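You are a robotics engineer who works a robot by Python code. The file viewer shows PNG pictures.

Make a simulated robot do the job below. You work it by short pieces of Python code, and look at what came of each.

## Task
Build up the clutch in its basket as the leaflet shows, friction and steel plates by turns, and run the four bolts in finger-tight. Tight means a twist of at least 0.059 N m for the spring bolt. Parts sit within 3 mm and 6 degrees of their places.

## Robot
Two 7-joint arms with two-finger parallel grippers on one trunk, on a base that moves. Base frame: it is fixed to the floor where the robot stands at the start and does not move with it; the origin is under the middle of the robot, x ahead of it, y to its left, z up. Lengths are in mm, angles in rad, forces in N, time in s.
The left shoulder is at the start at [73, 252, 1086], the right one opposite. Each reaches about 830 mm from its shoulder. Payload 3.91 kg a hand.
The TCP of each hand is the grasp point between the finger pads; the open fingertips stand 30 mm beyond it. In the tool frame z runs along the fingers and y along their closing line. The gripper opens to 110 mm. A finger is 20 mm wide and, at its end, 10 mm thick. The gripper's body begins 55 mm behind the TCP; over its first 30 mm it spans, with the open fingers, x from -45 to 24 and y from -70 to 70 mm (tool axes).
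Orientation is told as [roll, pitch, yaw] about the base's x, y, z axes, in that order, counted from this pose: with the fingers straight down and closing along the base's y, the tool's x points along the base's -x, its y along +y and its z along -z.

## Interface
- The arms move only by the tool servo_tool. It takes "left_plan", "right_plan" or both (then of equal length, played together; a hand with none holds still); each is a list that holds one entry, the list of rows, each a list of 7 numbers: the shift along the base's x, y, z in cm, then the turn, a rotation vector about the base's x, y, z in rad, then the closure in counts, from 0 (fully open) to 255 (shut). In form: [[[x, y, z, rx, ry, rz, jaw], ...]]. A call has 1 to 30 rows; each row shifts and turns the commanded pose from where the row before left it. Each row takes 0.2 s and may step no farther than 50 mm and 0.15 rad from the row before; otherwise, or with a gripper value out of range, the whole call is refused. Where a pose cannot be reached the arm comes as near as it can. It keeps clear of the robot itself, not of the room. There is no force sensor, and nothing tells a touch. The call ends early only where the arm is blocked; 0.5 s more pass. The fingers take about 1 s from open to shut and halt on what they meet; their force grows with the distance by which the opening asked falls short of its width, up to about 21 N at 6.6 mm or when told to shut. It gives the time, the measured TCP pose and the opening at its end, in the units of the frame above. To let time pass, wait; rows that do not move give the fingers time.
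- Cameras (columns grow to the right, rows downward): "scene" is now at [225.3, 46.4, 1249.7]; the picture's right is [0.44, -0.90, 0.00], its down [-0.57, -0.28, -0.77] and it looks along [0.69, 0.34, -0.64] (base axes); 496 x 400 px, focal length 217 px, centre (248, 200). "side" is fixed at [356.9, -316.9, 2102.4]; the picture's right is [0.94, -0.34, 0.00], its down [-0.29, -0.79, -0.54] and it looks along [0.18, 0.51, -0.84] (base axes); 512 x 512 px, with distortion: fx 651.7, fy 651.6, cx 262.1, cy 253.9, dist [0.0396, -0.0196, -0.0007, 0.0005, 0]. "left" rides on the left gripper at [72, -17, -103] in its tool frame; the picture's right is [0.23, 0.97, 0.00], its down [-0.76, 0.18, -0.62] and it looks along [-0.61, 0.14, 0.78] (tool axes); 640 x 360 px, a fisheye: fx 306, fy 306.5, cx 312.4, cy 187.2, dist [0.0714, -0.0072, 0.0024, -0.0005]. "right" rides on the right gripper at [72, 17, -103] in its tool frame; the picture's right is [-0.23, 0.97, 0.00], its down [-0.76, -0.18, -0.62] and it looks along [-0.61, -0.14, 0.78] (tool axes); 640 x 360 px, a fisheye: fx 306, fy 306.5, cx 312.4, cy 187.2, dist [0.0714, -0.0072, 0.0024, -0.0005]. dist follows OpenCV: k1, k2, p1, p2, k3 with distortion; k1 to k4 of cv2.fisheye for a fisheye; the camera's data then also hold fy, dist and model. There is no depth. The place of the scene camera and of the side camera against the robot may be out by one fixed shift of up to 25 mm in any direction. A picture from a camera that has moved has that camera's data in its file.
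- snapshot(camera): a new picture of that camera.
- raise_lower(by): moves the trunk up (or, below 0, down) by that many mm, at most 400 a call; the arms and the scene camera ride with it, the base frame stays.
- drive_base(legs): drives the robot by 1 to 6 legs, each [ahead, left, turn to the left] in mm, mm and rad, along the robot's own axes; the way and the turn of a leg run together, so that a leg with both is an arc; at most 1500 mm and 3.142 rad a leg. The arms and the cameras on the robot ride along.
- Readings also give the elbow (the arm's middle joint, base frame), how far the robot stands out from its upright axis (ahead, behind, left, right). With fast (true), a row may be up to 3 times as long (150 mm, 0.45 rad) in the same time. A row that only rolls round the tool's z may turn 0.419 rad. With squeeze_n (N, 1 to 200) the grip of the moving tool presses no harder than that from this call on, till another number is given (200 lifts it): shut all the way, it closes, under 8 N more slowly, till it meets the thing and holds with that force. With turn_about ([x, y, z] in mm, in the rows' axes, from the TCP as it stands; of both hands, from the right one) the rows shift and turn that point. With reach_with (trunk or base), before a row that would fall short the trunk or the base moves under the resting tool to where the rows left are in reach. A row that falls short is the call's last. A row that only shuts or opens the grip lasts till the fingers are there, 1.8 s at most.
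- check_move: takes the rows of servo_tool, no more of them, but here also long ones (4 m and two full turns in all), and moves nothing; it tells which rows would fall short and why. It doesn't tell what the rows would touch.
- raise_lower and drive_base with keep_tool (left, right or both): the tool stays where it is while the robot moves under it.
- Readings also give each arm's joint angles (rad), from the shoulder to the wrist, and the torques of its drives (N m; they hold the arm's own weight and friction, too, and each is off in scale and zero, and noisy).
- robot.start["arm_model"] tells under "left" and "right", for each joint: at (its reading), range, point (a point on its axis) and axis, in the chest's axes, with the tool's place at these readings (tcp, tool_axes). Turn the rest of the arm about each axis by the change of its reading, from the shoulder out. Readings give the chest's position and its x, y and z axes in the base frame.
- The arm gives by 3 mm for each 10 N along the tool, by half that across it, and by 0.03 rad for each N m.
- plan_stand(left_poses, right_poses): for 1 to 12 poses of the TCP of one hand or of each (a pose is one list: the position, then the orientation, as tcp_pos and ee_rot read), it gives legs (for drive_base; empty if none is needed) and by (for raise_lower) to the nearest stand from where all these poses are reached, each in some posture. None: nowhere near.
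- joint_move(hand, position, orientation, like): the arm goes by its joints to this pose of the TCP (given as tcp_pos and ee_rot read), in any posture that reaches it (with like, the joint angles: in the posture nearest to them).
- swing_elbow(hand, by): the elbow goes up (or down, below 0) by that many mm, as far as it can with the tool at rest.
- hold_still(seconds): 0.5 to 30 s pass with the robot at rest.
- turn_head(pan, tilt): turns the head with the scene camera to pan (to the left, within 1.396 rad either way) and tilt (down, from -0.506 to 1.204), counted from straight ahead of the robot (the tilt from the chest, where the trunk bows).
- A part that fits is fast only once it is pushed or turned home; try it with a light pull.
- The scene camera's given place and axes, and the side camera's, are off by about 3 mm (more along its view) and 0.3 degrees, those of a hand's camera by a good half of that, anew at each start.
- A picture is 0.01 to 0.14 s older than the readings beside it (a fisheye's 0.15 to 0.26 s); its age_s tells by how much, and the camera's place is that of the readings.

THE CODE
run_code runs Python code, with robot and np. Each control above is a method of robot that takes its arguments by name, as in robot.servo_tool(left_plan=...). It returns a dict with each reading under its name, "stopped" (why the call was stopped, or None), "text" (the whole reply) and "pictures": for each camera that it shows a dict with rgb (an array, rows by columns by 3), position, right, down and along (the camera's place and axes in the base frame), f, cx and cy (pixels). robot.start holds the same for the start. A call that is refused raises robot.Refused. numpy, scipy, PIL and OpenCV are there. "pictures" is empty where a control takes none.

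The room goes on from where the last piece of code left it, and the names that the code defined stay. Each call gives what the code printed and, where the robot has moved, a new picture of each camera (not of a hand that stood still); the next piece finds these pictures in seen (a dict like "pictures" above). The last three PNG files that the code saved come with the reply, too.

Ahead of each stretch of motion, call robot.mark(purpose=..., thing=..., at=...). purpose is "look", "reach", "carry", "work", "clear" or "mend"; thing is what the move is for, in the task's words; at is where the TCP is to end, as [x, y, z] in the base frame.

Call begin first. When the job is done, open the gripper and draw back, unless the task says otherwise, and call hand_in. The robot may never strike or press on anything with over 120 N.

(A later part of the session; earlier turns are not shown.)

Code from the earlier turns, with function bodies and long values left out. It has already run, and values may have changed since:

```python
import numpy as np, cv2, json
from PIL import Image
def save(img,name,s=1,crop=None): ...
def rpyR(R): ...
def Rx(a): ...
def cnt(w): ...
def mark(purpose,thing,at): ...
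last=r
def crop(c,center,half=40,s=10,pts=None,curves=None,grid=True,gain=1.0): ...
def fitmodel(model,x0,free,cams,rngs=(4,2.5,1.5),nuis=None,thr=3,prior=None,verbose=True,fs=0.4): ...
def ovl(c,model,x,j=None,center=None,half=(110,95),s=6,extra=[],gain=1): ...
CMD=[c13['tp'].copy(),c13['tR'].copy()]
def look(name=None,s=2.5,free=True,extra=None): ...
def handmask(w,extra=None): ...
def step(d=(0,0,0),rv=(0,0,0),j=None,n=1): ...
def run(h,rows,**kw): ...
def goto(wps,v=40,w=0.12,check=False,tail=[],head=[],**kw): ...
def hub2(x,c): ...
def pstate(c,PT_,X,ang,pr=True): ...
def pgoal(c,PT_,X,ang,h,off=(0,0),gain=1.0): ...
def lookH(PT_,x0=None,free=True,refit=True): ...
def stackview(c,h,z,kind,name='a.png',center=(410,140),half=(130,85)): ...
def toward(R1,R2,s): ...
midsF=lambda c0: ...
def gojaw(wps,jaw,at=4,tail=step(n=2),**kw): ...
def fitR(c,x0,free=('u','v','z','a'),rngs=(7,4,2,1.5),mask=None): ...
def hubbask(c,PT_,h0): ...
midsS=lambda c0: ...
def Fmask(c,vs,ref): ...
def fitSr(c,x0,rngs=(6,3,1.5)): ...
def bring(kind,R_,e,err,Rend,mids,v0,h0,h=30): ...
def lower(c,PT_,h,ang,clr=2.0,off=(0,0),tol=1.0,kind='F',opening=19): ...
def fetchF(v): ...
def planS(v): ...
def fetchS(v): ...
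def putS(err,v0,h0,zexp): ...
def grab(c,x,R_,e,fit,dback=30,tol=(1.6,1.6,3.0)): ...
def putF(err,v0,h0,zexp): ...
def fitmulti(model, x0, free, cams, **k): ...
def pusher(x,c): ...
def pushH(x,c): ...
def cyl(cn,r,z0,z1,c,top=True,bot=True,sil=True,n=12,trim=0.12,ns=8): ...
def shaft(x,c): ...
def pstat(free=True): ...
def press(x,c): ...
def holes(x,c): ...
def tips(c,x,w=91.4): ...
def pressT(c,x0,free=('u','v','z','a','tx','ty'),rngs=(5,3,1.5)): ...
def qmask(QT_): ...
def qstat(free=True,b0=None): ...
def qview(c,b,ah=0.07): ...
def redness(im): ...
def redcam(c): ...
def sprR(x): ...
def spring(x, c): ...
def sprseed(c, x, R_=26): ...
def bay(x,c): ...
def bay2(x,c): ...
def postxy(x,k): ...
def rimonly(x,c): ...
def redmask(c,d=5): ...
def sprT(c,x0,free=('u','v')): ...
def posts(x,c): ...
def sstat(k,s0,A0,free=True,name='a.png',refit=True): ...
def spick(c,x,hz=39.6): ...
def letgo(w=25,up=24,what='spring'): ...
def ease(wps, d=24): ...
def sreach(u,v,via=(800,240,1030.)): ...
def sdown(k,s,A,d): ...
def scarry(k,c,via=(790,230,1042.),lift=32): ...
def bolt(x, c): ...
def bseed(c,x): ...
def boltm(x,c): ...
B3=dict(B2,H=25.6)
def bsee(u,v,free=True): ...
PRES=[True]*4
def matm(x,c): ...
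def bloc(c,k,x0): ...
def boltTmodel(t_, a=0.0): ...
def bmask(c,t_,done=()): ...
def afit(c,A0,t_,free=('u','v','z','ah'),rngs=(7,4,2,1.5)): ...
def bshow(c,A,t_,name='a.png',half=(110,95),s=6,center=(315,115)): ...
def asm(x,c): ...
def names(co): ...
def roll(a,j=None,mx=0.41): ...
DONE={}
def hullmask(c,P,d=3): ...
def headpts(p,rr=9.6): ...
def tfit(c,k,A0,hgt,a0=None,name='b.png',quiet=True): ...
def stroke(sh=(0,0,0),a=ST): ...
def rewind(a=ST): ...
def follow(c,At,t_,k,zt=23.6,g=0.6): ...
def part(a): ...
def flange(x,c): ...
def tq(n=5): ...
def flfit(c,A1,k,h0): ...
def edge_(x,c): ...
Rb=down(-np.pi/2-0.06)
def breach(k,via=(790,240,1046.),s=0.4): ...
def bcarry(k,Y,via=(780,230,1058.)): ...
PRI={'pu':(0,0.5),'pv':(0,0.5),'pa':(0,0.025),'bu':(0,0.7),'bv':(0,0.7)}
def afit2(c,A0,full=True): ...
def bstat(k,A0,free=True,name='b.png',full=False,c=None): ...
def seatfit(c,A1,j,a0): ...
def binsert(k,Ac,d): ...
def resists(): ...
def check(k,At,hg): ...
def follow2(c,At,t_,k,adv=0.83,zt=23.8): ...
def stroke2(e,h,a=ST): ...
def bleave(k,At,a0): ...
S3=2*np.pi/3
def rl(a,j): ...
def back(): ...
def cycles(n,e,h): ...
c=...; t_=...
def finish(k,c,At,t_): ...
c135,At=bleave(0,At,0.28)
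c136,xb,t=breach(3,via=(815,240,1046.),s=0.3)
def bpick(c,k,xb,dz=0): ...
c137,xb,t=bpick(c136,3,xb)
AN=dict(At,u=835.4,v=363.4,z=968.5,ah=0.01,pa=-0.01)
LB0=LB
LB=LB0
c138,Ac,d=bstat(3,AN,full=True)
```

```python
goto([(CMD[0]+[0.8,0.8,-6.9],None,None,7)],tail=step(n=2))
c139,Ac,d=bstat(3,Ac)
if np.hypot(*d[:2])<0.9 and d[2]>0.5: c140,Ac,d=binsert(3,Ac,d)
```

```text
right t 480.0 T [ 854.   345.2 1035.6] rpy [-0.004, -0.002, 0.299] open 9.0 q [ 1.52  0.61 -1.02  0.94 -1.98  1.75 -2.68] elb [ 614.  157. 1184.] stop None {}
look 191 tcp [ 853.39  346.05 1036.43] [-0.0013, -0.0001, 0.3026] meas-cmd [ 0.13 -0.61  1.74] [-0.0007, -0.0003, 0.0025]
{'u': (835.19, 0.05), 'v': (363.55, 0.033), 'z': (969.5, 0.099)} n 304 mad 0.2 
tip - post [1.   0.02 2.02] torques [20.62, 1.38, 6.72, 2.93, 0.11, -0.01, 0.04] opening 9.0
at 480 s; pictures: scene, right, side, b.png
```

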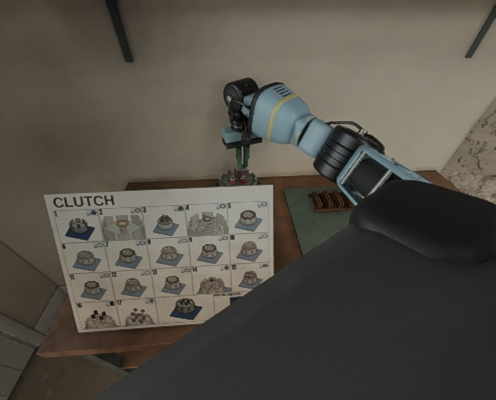

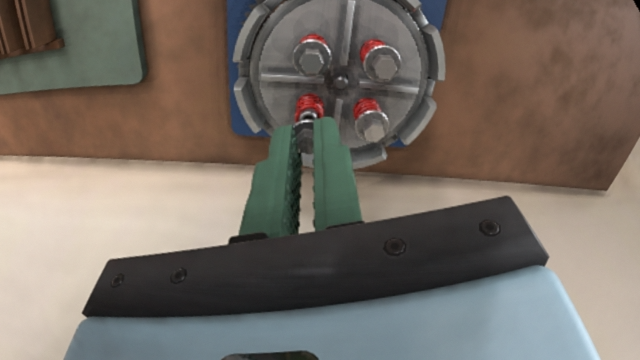

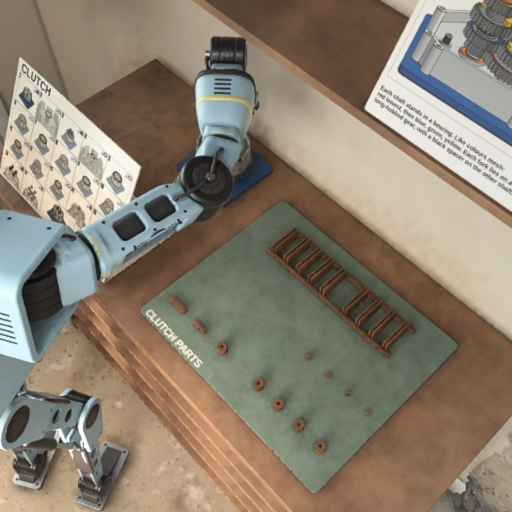

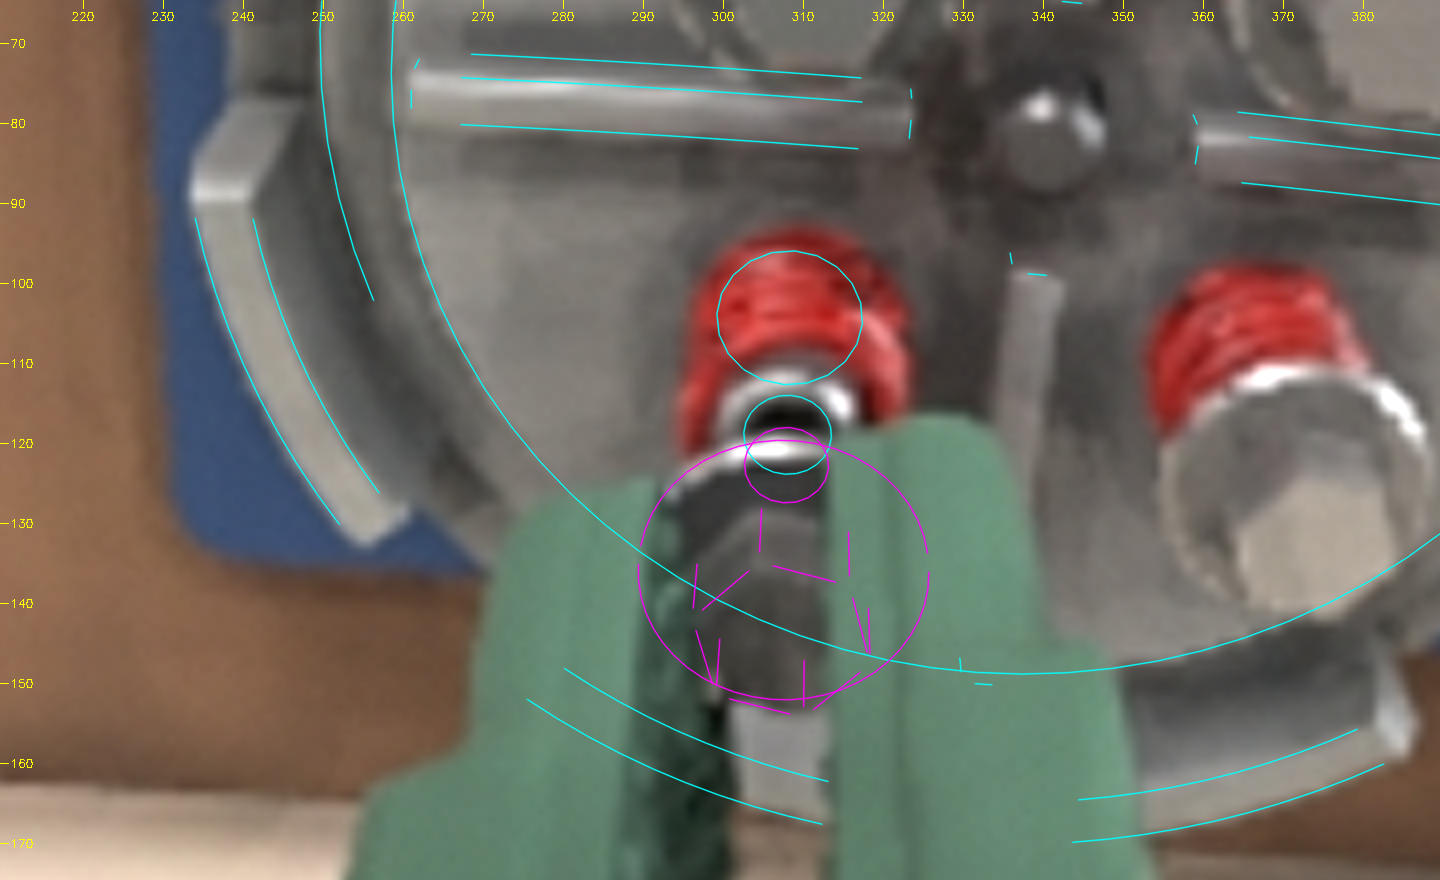

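```python
c140,Ac,d=binsert(3,Ac,d)
```

```text
right t 481.3 T [ 852.5  344.9 1030.5] rpy [-0.004, 0.0, 0.3] open 9.0 q [ 1.51  0.61 -1.02  0.95 -1.98  1.74 -2.68] elb [ 616.  154. 1179.] stop None {}
look 192 tcp [ 852.09  346.03 1030.39] [-0.0017, 0.0005, 0.3017] meas-cmd [-0.41 -0.46  0.89] [-0.0011, 0.0003, 0.001]
{'u': (835.29, 0.046), 'v': (363.82, 0.033), 'z': (969.97, 0.094)} n 312 mad 0.22 
tip - post [-0.42 -0.29 -4.49] torques [20.36, 1.99, 6.51, 2.44, 0.05, -0.04, -0.04] opening 9.0
right t 482.2 T [ 852.1  346.7 1025.5] rpy [-0.004, 0.0, 0.3] open 9.0 q [ 1.5   0.61 -1.03  0.94 -1.99  1.74 -2.68] elb [ 612.  153. 1176.] stop None {}
look 193 tcp [ 852.37  345.88 1024.75] [-0.0024, -0.0015, 0.3014] meas-cmd [-0.34 -0.77  0.76] [-0.0012, -0.0019, 0.0008]
{'u': (835.6, 0.048), 'v': (363.42, 0.035), 'z': (968.0, 0.101)} n 303 mad 0.29 
tip - post [-0.35 -0.05 -8.15] torques [18.5, 1.38, 6.32, 2.83, 0.32, -0.19, 0.07] opening 9.0
at 482 s; pictures: scene, right, side, b.png
```

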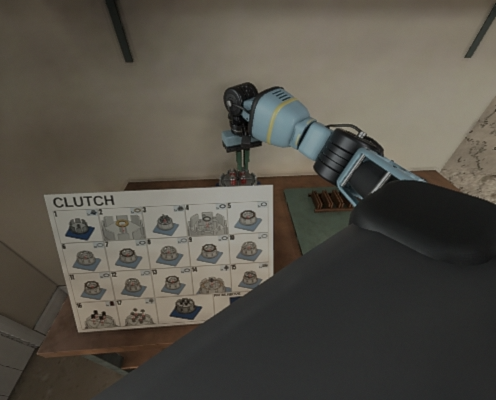

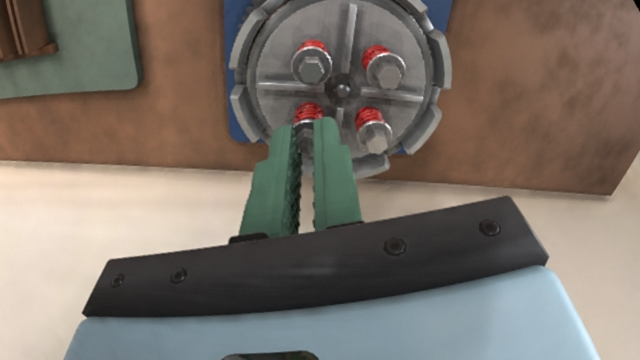

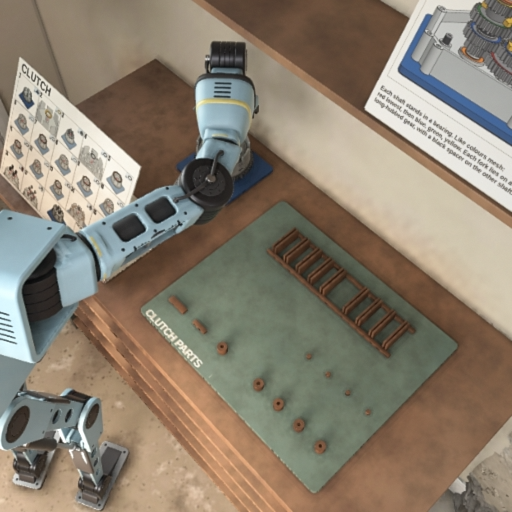

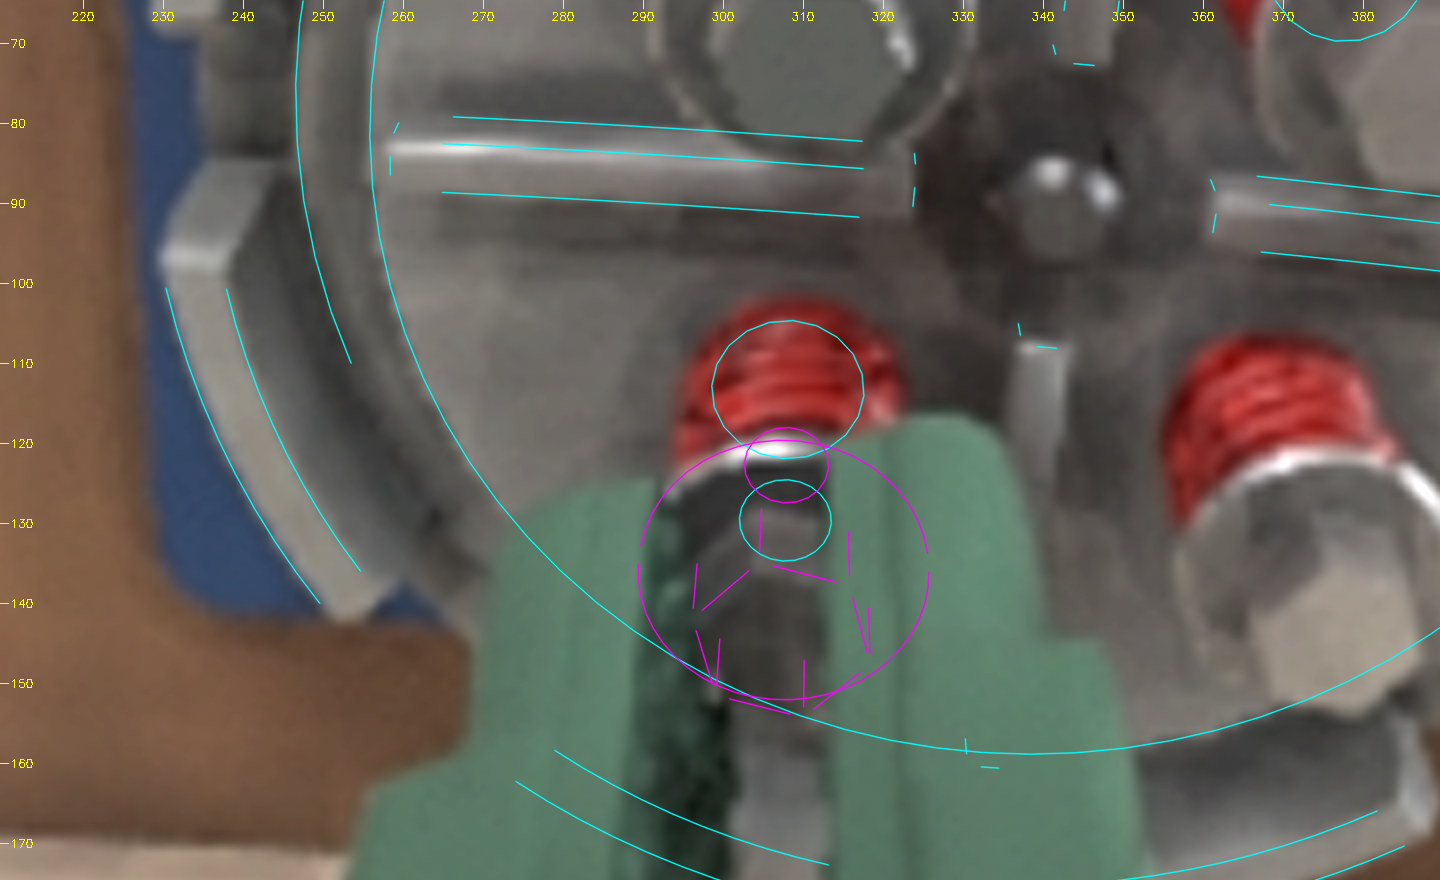

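```python
HA={2:2.10,1:2.12,0:1.855,3:1.86}
def asmb(x,c):
    L=asm(dict(x,skip=(0,1,2,3)),c)
    for j in x['seated']:
        p=postxy(x,j); L=L+bolt(dict(B3,u=p[0],v=p[1],z=p[2]+x['hb'],a=HA[j]+x['ah'],hold=0),c)
    return L
def hubfit(c,A0,k=None,hgt=None,seated=(0,1,2),name=None):
    base=handmask(c['open']); red=(redcam(c)['rgb'][...,0]>150).astype(np.uint8); c['mask']=np.maximum(base,cv2.dilate(red,np.ones((3,3),np.uint8)))
    A1=fitmodel(asm,dict(A0,skip=(0,1,2,3)),['u','v','z'],[c],rngs=(6,3),thr=2,verbose=False); m=np.maximum(base,cv2.erode(red,np.ones((5,5),np.uint8)))
    if k is not None: m=np.maximum(m,hullmask(c,headpts(postxy(A1,k)+[0,0,hgt])))
    c['mask']=m
    A1=fitmodel(asmb,dict(A1,seated=seated,hb=10.6),['u','v','z','ah','pu','pv','pa','bu','bv','hb'],[c],rngs=(3,2,1.5),thr=2,prior=dict(PRI,hb=(10.6,0.3)),verbose=False)
    if name: Image.fromarray(ovl(c,asmb,A1,center=(335,100),half=(110,90),s=6,gain=1.2)).save(name)
    return A1
def check(k,At,hg):
    c=look(free=False); A1=hubfit(c,At,k,hg+0.4,name='b.png'); pt=postxy(A1,k); c['mask']=handmask(c['open']); yaw=rpyR(c['tR'])[2]
    x=fitmodel(bolt,dict(B3,u=pt[0],v=pt[1],z=pt[2]+hg+0.3,a=yaw+np.pi/2,hold=0),['z','a','u','v'],[c],rngs=(3,2,1.5),thr=1.5,verbose=False,prior={'u':(pt[0],0.12),'v':(pt[1],0.12)})
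    da=(x['a']-yaw-np.pi/2+np.pi/6)%(np.pi/3)-np.pi/6; t_=c['tR'].T@(pt+[0,0,hg+0.3]-c['tp'])
    print('head %.2f flange %.2f (reckoned %.2f) flats %.3f | hub yaw %.3f plate yaw %.3f | in tool'%(x['z']-pt[2],flfit(c,A1,k,hg),hg,da,A1['ah'],A1['ah']+A1['pa']),t_.round(2))
    return c,A1,t_,da
A1=hubfit(c138,Ac,3,33); print('test',{k_:round(float(A1[k_]),3) for k_ in('ah','pa','hb')},postxy(A1,3).round(2),postxy(afit2(c138,Ac),3).round(2))
mark('work','spring bolt',c140['tp'])
run('right',rl(-S3,255)+step((0,0,1.3),j=255)+back()[1:])
hg=14.3-0.33; c,At,t_,da=check(3,Ac,hg)
if abs(da)<0.2:
    e,h=follow2(c,At,t_,3,zt=23.5); print('shift',e.round(2),h.round(2))
    cycles(3,e,h); hg-=1.0; c,At,t_,da=check(3,At,hg)
```

```text
{'u': (835.71, 0.39), 'v': (364.36, 0.394), 'z': (967.98, 0.107), 'ah': (0.007, 0.021), 'pu': (-0.277, 0.39), 'pv': (0.107, 0.396), 'pa': (-0.013, 0.021), 'bu': (0.139, 0.396), 'bv': (-0.402, 0.397)} n 318 mad 0.2 
test {'ah': 0.013, 'pa': -0.021, 'hb': 10.264} [854.2  346.98 984.7 ] [853.51 346.81 984.74]
right t 485.4 T [ 853.3  345.7 1025.6] rpy [-0.007, -0.001, 0.303] open 21.8 q [ 1.52  0.62 -1.05  0.94 -1.97  1.73 -2.68] elb [ 613.  151. 1180.] stop None {}
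look 194 tcp [ 853.13  345.9  1024.65] [-0.0059, -0.0021, 0.3039] meas-cmd [ 0.43 -0.75 -0.64] [-0.0044, -0.0035, 0.0032]
head 14.87 flange 12.92 (reckoned 13.97) flats -0.032 | hub yaw 0.022 plate yaw -0.009 | in tool [-0.35  0.13 25.6 ]
shift [ 0.16  0.35 -1.68] [0. 0. 0.]
right t 492.6 T [ 852.2  346.9 1024.4] rpy [0.001, 0.003, 0.302] open 21.8 q [ 1.52  0.62 -1.06  0.94 -1.95  1.72 -2.68] elb [ 615.  153. 1181.] stop None {}
right t 496.1 T [ 852.4  346.9 1023.9] rpy [-0.0, -0.001, 0.297] open 21.8 q [ 1.51  0.62 -1.05  0.95 -1.96  1.72 -2.67] elb [ 612.  154. 1178.] stop None {}
look 195 tcp [ 851.74  346.67 1023.05] [0.001, -0.001, 0.2991] meas-cmd [-1.13 -0.32 -0.55] [0.0019, -0.0004, -0.0016]
head 12.55 flange 11.65 (reckoned 12.97) flats 0.013 | hub yaw 0.035 plate yaw 0.001 | in tool [-1.03 -0.51 24.69]
at 496 s; pictures: scene, right, side, b.png
```

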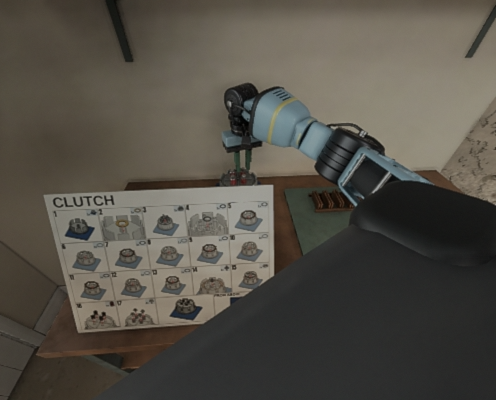

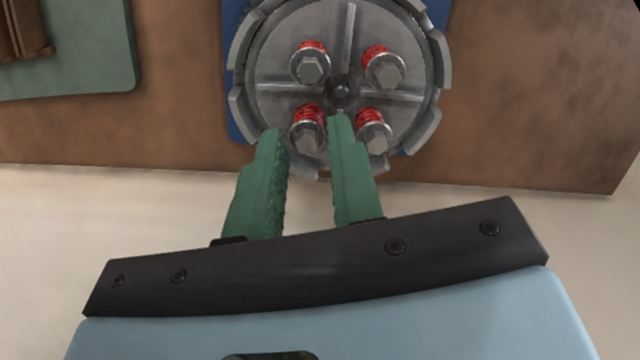

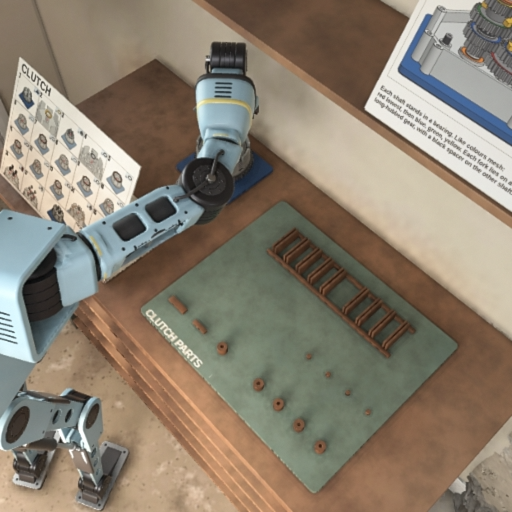

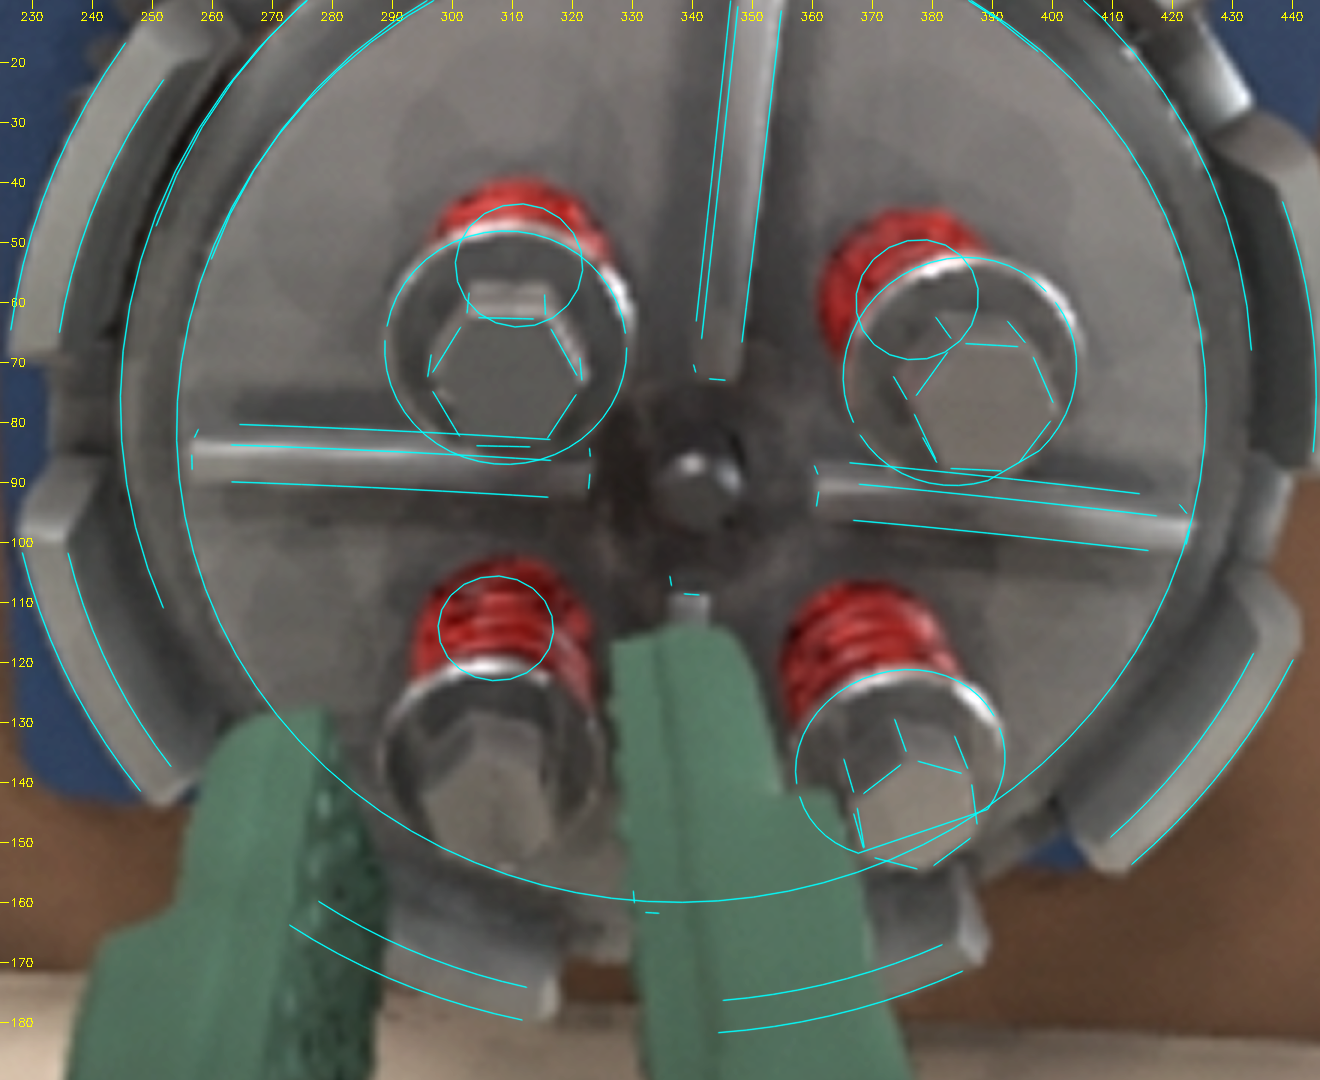

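```python
for g in range(2):
    e,h=follow2(c,dict(At,ah=At['ah']+At['pa']+0.018),t_+[0.4,0,0],3,zt=23.5); print('shift',e.round(2),h.round(2))
    cycles(3,e,h); hg-=1.0; c,At,t_,da=check(3,At,hg)
    if abs(da)>0.25: break
```

```text
shift [ 0.51 -0.05 -0.95] [0. 0. 0.]
right t 503.4 T [ 854.7  346.9 1020.5] rpy [-0.002, -0.004, 0.303] open 21.8 q [ 1.51  0.61 -1.06  0.93 -1.96  1.71 -2.68] elb [ 613.  156. 1179.] stop None {}
right t 506.9 T [ 855.2  346.3 1021.6] rpy [-0.001, -0.003, 0.303] open 21.8 q [ 1.51  0.61 -1.04  0.93 -1.98  1.72 -2.69] elb [ 613.  157. 1178.] stop None {}
look 196 tcp [ 854.08  346.66 1021.37] [-0.0011, -0.0007, 0.3039] meas-cmd [ 0.71 -0.28 -1.29] [-0.0002, -0.0008, 0.0032]
head 12.95 flange 11.11 (reckoned 11.97) flats -0.014 | hub yaw 0.073 plate yaw 0.039 | in tool [ 1.08 -0.03 25.56]
shift [-1.11 -0.18 -1.65] [-0.76 -0.85 -0.  ]
right t 514.4 T [ 851.5  346.8 1020.9] rpy [-0.001, -0.002, 0.295] open 21.8 q [ 1.5   0.62 -1.04  0.96 -1.97  1.72 -2.67] elb [ 612.  151. 1176.] stop None {}
right t 518.1 T [ 851.8  343.9 1020.1] rpy [0.002, -0.001, 0.302] open 21.8 q [ 1.51  0.63 -1.06  0.96 -1.96  1.72 -2.67] elb [ 614.  150. 1175.] stop None {}
look 197 tcp [ 851.3   345.13 1020.87] [-0.0004, -0.0009, 0.3041] meas-cmd [-0.21 -0.78 -0.14] [0.0005, -0.0007, 0.0035]
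head 10.76 flange 9.23 (reckoned 10.97) flats 0.100 | hub yaw 0.077 plate yaw 0.049 | in tool [-3.   -0.44 24.22]
at 518 s; pictures: scene, side, b.png
```

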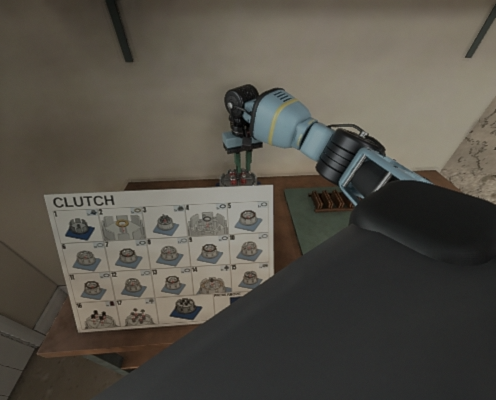

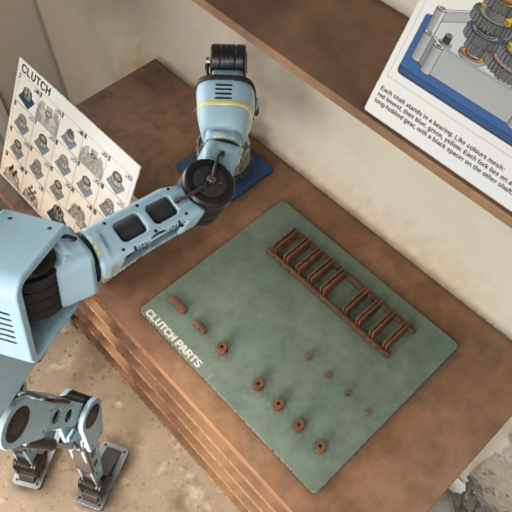

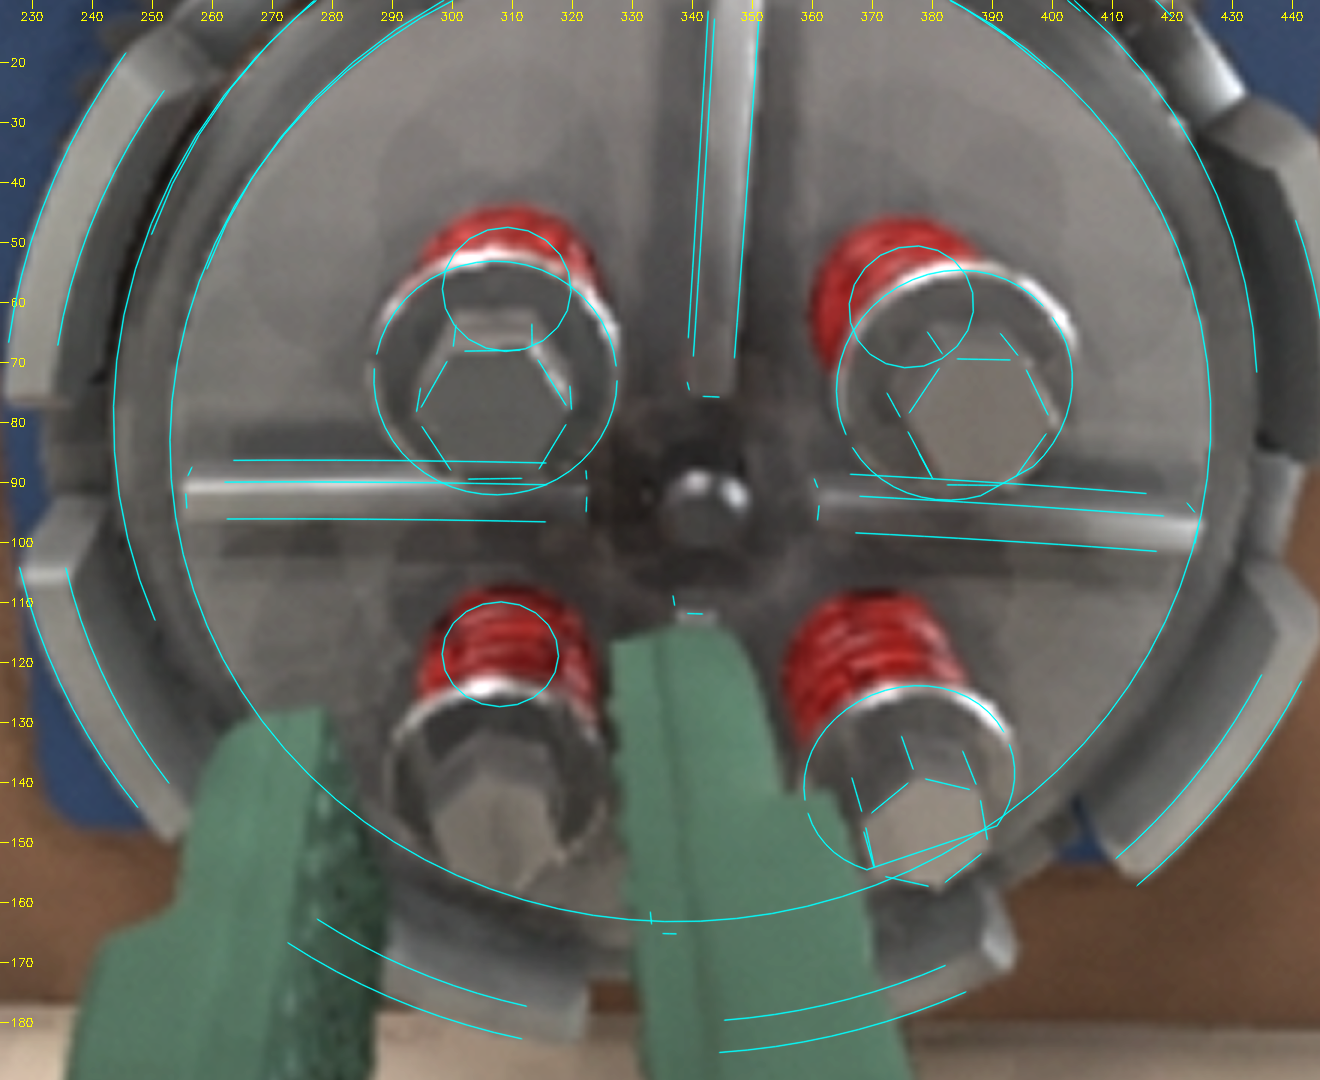

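```python
mark('work','spring bolt',CMD[0]+[1.3,-0.4,-0.4])
e,h=follow2(c,At,t_,3,zt=23.7); print('shift',e.round(2),h.round(2))
cycles(1,e,h); hg-=0.33
c,At,t_,da=check(3,At,hg)
Image.fromarray(crop(c,(307,130),40,10,gain=1.6)).save('a.png')
print(c['tp'],CMD[0])
```

```text
shift [ 2.19  0.54 -0.42] [-0.78 -0.91 -0.  ]
right t 521.8 T [ 852.3  343.6 1021.6] rpy [0.001, -0.003, 0.299] open 21.8 q [ 1.51  0.62 -1.04  0.96 -1.97  1.72 -2.67] elb [ 613.  151. 1175.] stop None {}
look 198 tcp [ 851.48  344.54 1022.03] [-0.0023, -0.0041, 0.3005] meas-cmd [-1.43 -1.    1.44] [-0.0003, -0.0043, -0.0002]
head 11.16 flange 9.93 (reckoned 10.64) flats 0.003 | hub yaw 0.085 plate yaw 0.054 | in tool [-1.79  0.5  24.57]
[ 851.48  344.54 1022.03] [ 852.91  345.54 1020.59]
at 522 s; pictures: scene, side, b.png, a.png
```

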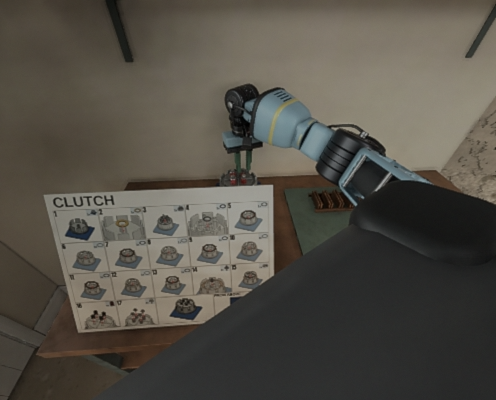

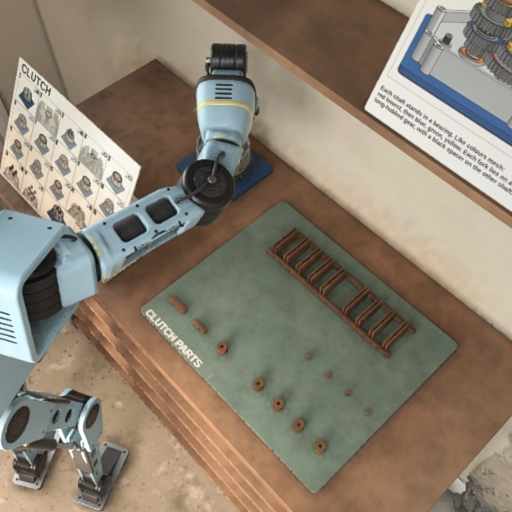

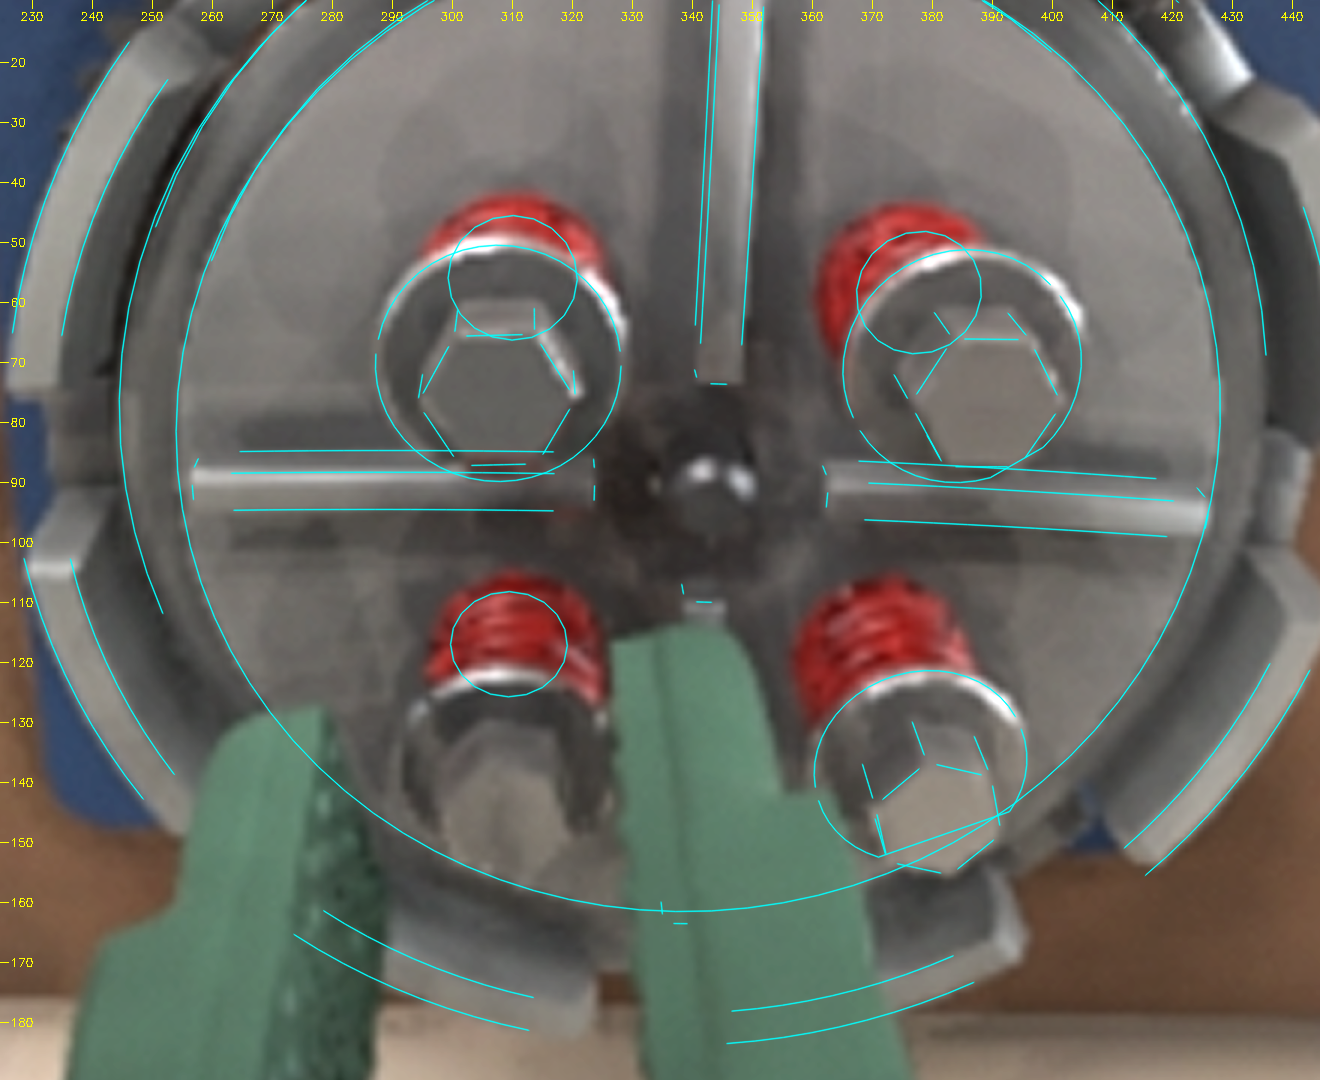

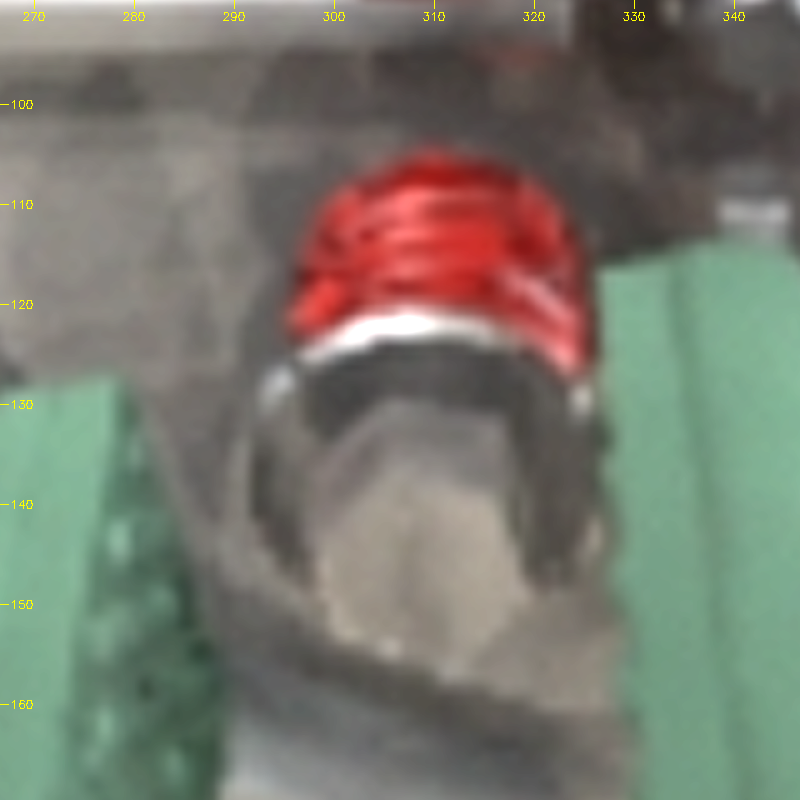

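```python
run('right',step(j=255)); w0=last['right_opening']
run('right',rl(-np.radians(120),255)+step((0,0,0),(0,0,-np.radians(16)),j=255,n=1)); print('opening',w0,'->',last['right_opening'],last['right_joint torques'])
tq(3); c=look(free=False); Image.fromarray(crop(c,(307,130),40,10,gain=1.6)).save('a.png')
A1=hubfit(c,At,3,10.7,name='b.png'); print('hub yaw %.3f plate yaw %.3f'%(A1['ah'],A1['ah']+A1['pa']),A1['u'],A1['v'],A1['z'],A1['_mad'])
```

```text
right t 522.4 T [ 852.3  344.  1021.4] rpy [-0.001, -0.003, 0.299] open 9.0 q [ 1.51  0.62 -1.04  0.96 -1.97  1.72 -2.67] elb [ 613.  151. 1175.] stop None {}
right t 524.2 T [ 851.4  344.7 1020.9] rpy [-0.002, -0.001, -2.077] open 10.3 q [ 1.44  0.57 -0.84  0.94 -2.13  1.8  -0.34] elb [ 608.  162. 1163.] stop None {}
opening 9.0 -> 10.3 [19.8, 2.01, 4.86, 2.35, -0.21, -0.11, 0.09]
   openings [10.3, 10.3, 10.3] j7 [0.1, 0.13, 0.14] mean j5-7 [-0.21 -0.18  0.12]
look 199 tcp [ 853.78  344.51 1019.98] [-0.0023, 0.0008, -2.0762] meas-cmd [ 0.87 -1.03 -0.62] [0.0016, 0.001, -0.0033]
hub yaw 0.024 plate yaw 0.002 834.7433291067423 361.7326547737337 967.5489131736492 0.29386147660696615
at 526 s; pictures: scene, right, side, a.png, b.png
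```

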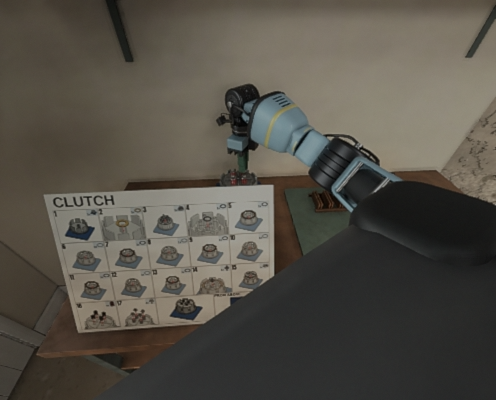

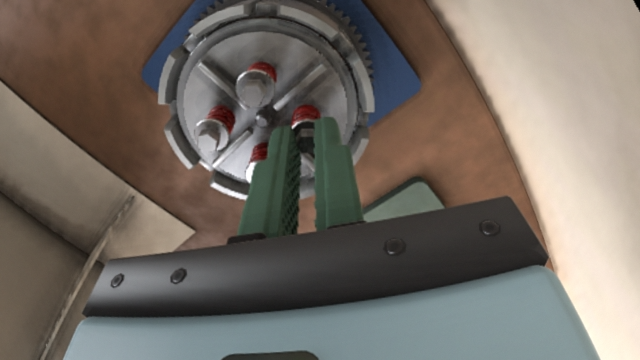

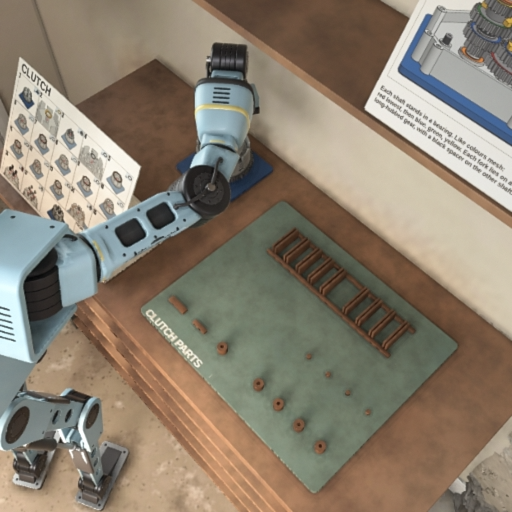

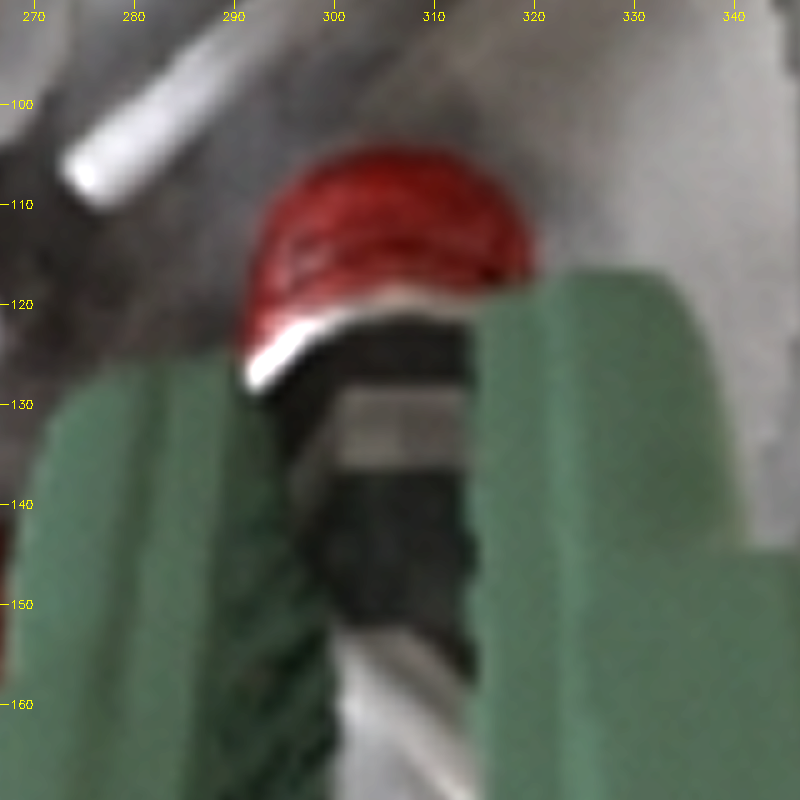

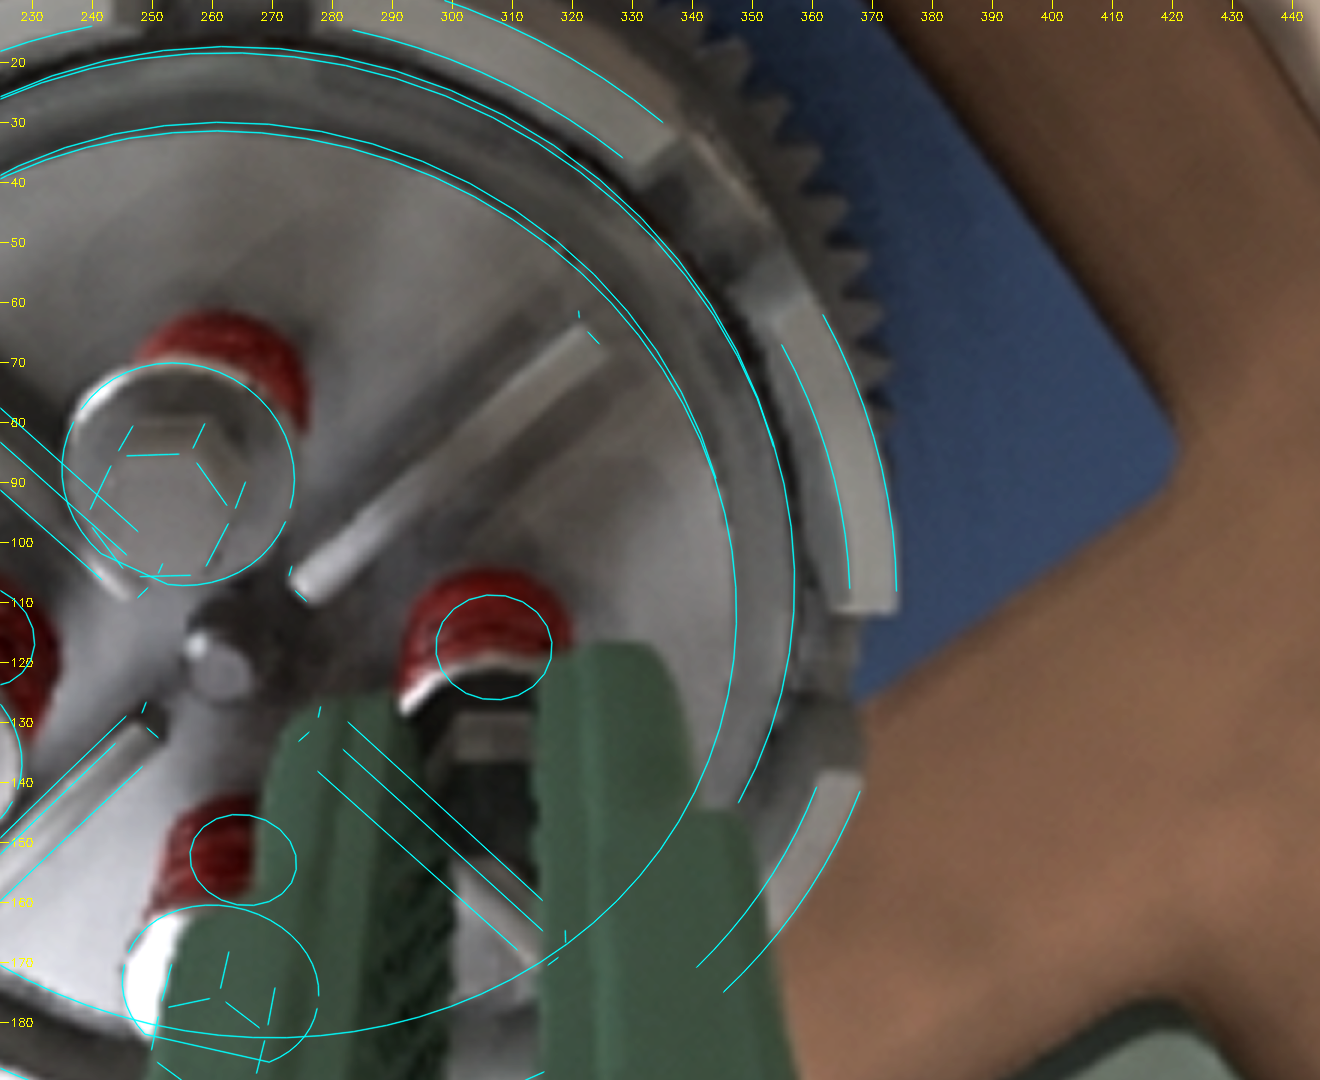

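```python
DONE[3]=10.3
mark('clear','spring bolt',CMD[0]+[0,0,35])
run('right',step(j=cnt(22))+step((0,0,10),j=cnt(22))+step((0,0,25),j=cnt(30)))
c=look()
A2=hubfit(c,A1,seated=(0,1,2,3)); print('hub yaw %.3f plate yaw %.3f'%(A2['ah'],A2['ah']+A2['pa']),{k:round(float(A2[k]),2) for k in ('u','v','z','pu','pv','hz','hb','bu','bv','_mad')})
Image.fromarray(ovl(c,asmb,A2,center=(275,125),half=(110,100),s=5,gain=1.2)).save('b.png')
Image.fromarray(crop(c,(275,125),110,5,gain=1.3)).save('a.png')
for k in range(4): print(k,'flange',flfit(c,A2,k,10.3))
```

```text
right t 527.0 T [ 852.2  345.6 1054.4] rpy [-0.003, -0.001, -2.081] open 29.8 q [ 1.48  0.57 -0.81  0.95 -2.15  1.87 -0.34] elb [ 612.  165. 1173.] stop None {}
look 200 tcp [ 853.58  345.17 1054.62] [-0.0001, -0.0003, -2.0787] meas-cmd [ 0.66 -0.37 -0.97] [-0.0005, -0.0005, -0.0057]
hub yaw 0.011 plate yaw -0.008 {'u': 835.53, 'v': 361.68, 'z': 966.4, 'pu': -0.34, 'pv': -0.09, 'hz': 3.25, 'hb': 11.18, 'bu': -0.18, 'bv': -0.24, '_mad': 0.32}
0 flange 8.438920756316634
1 flange 10.207830778994207
2 flange 10.047908164263731
3 flange 9.54284108007164
at 527 s; pictures: scene, right, side, b.png, a.png
```

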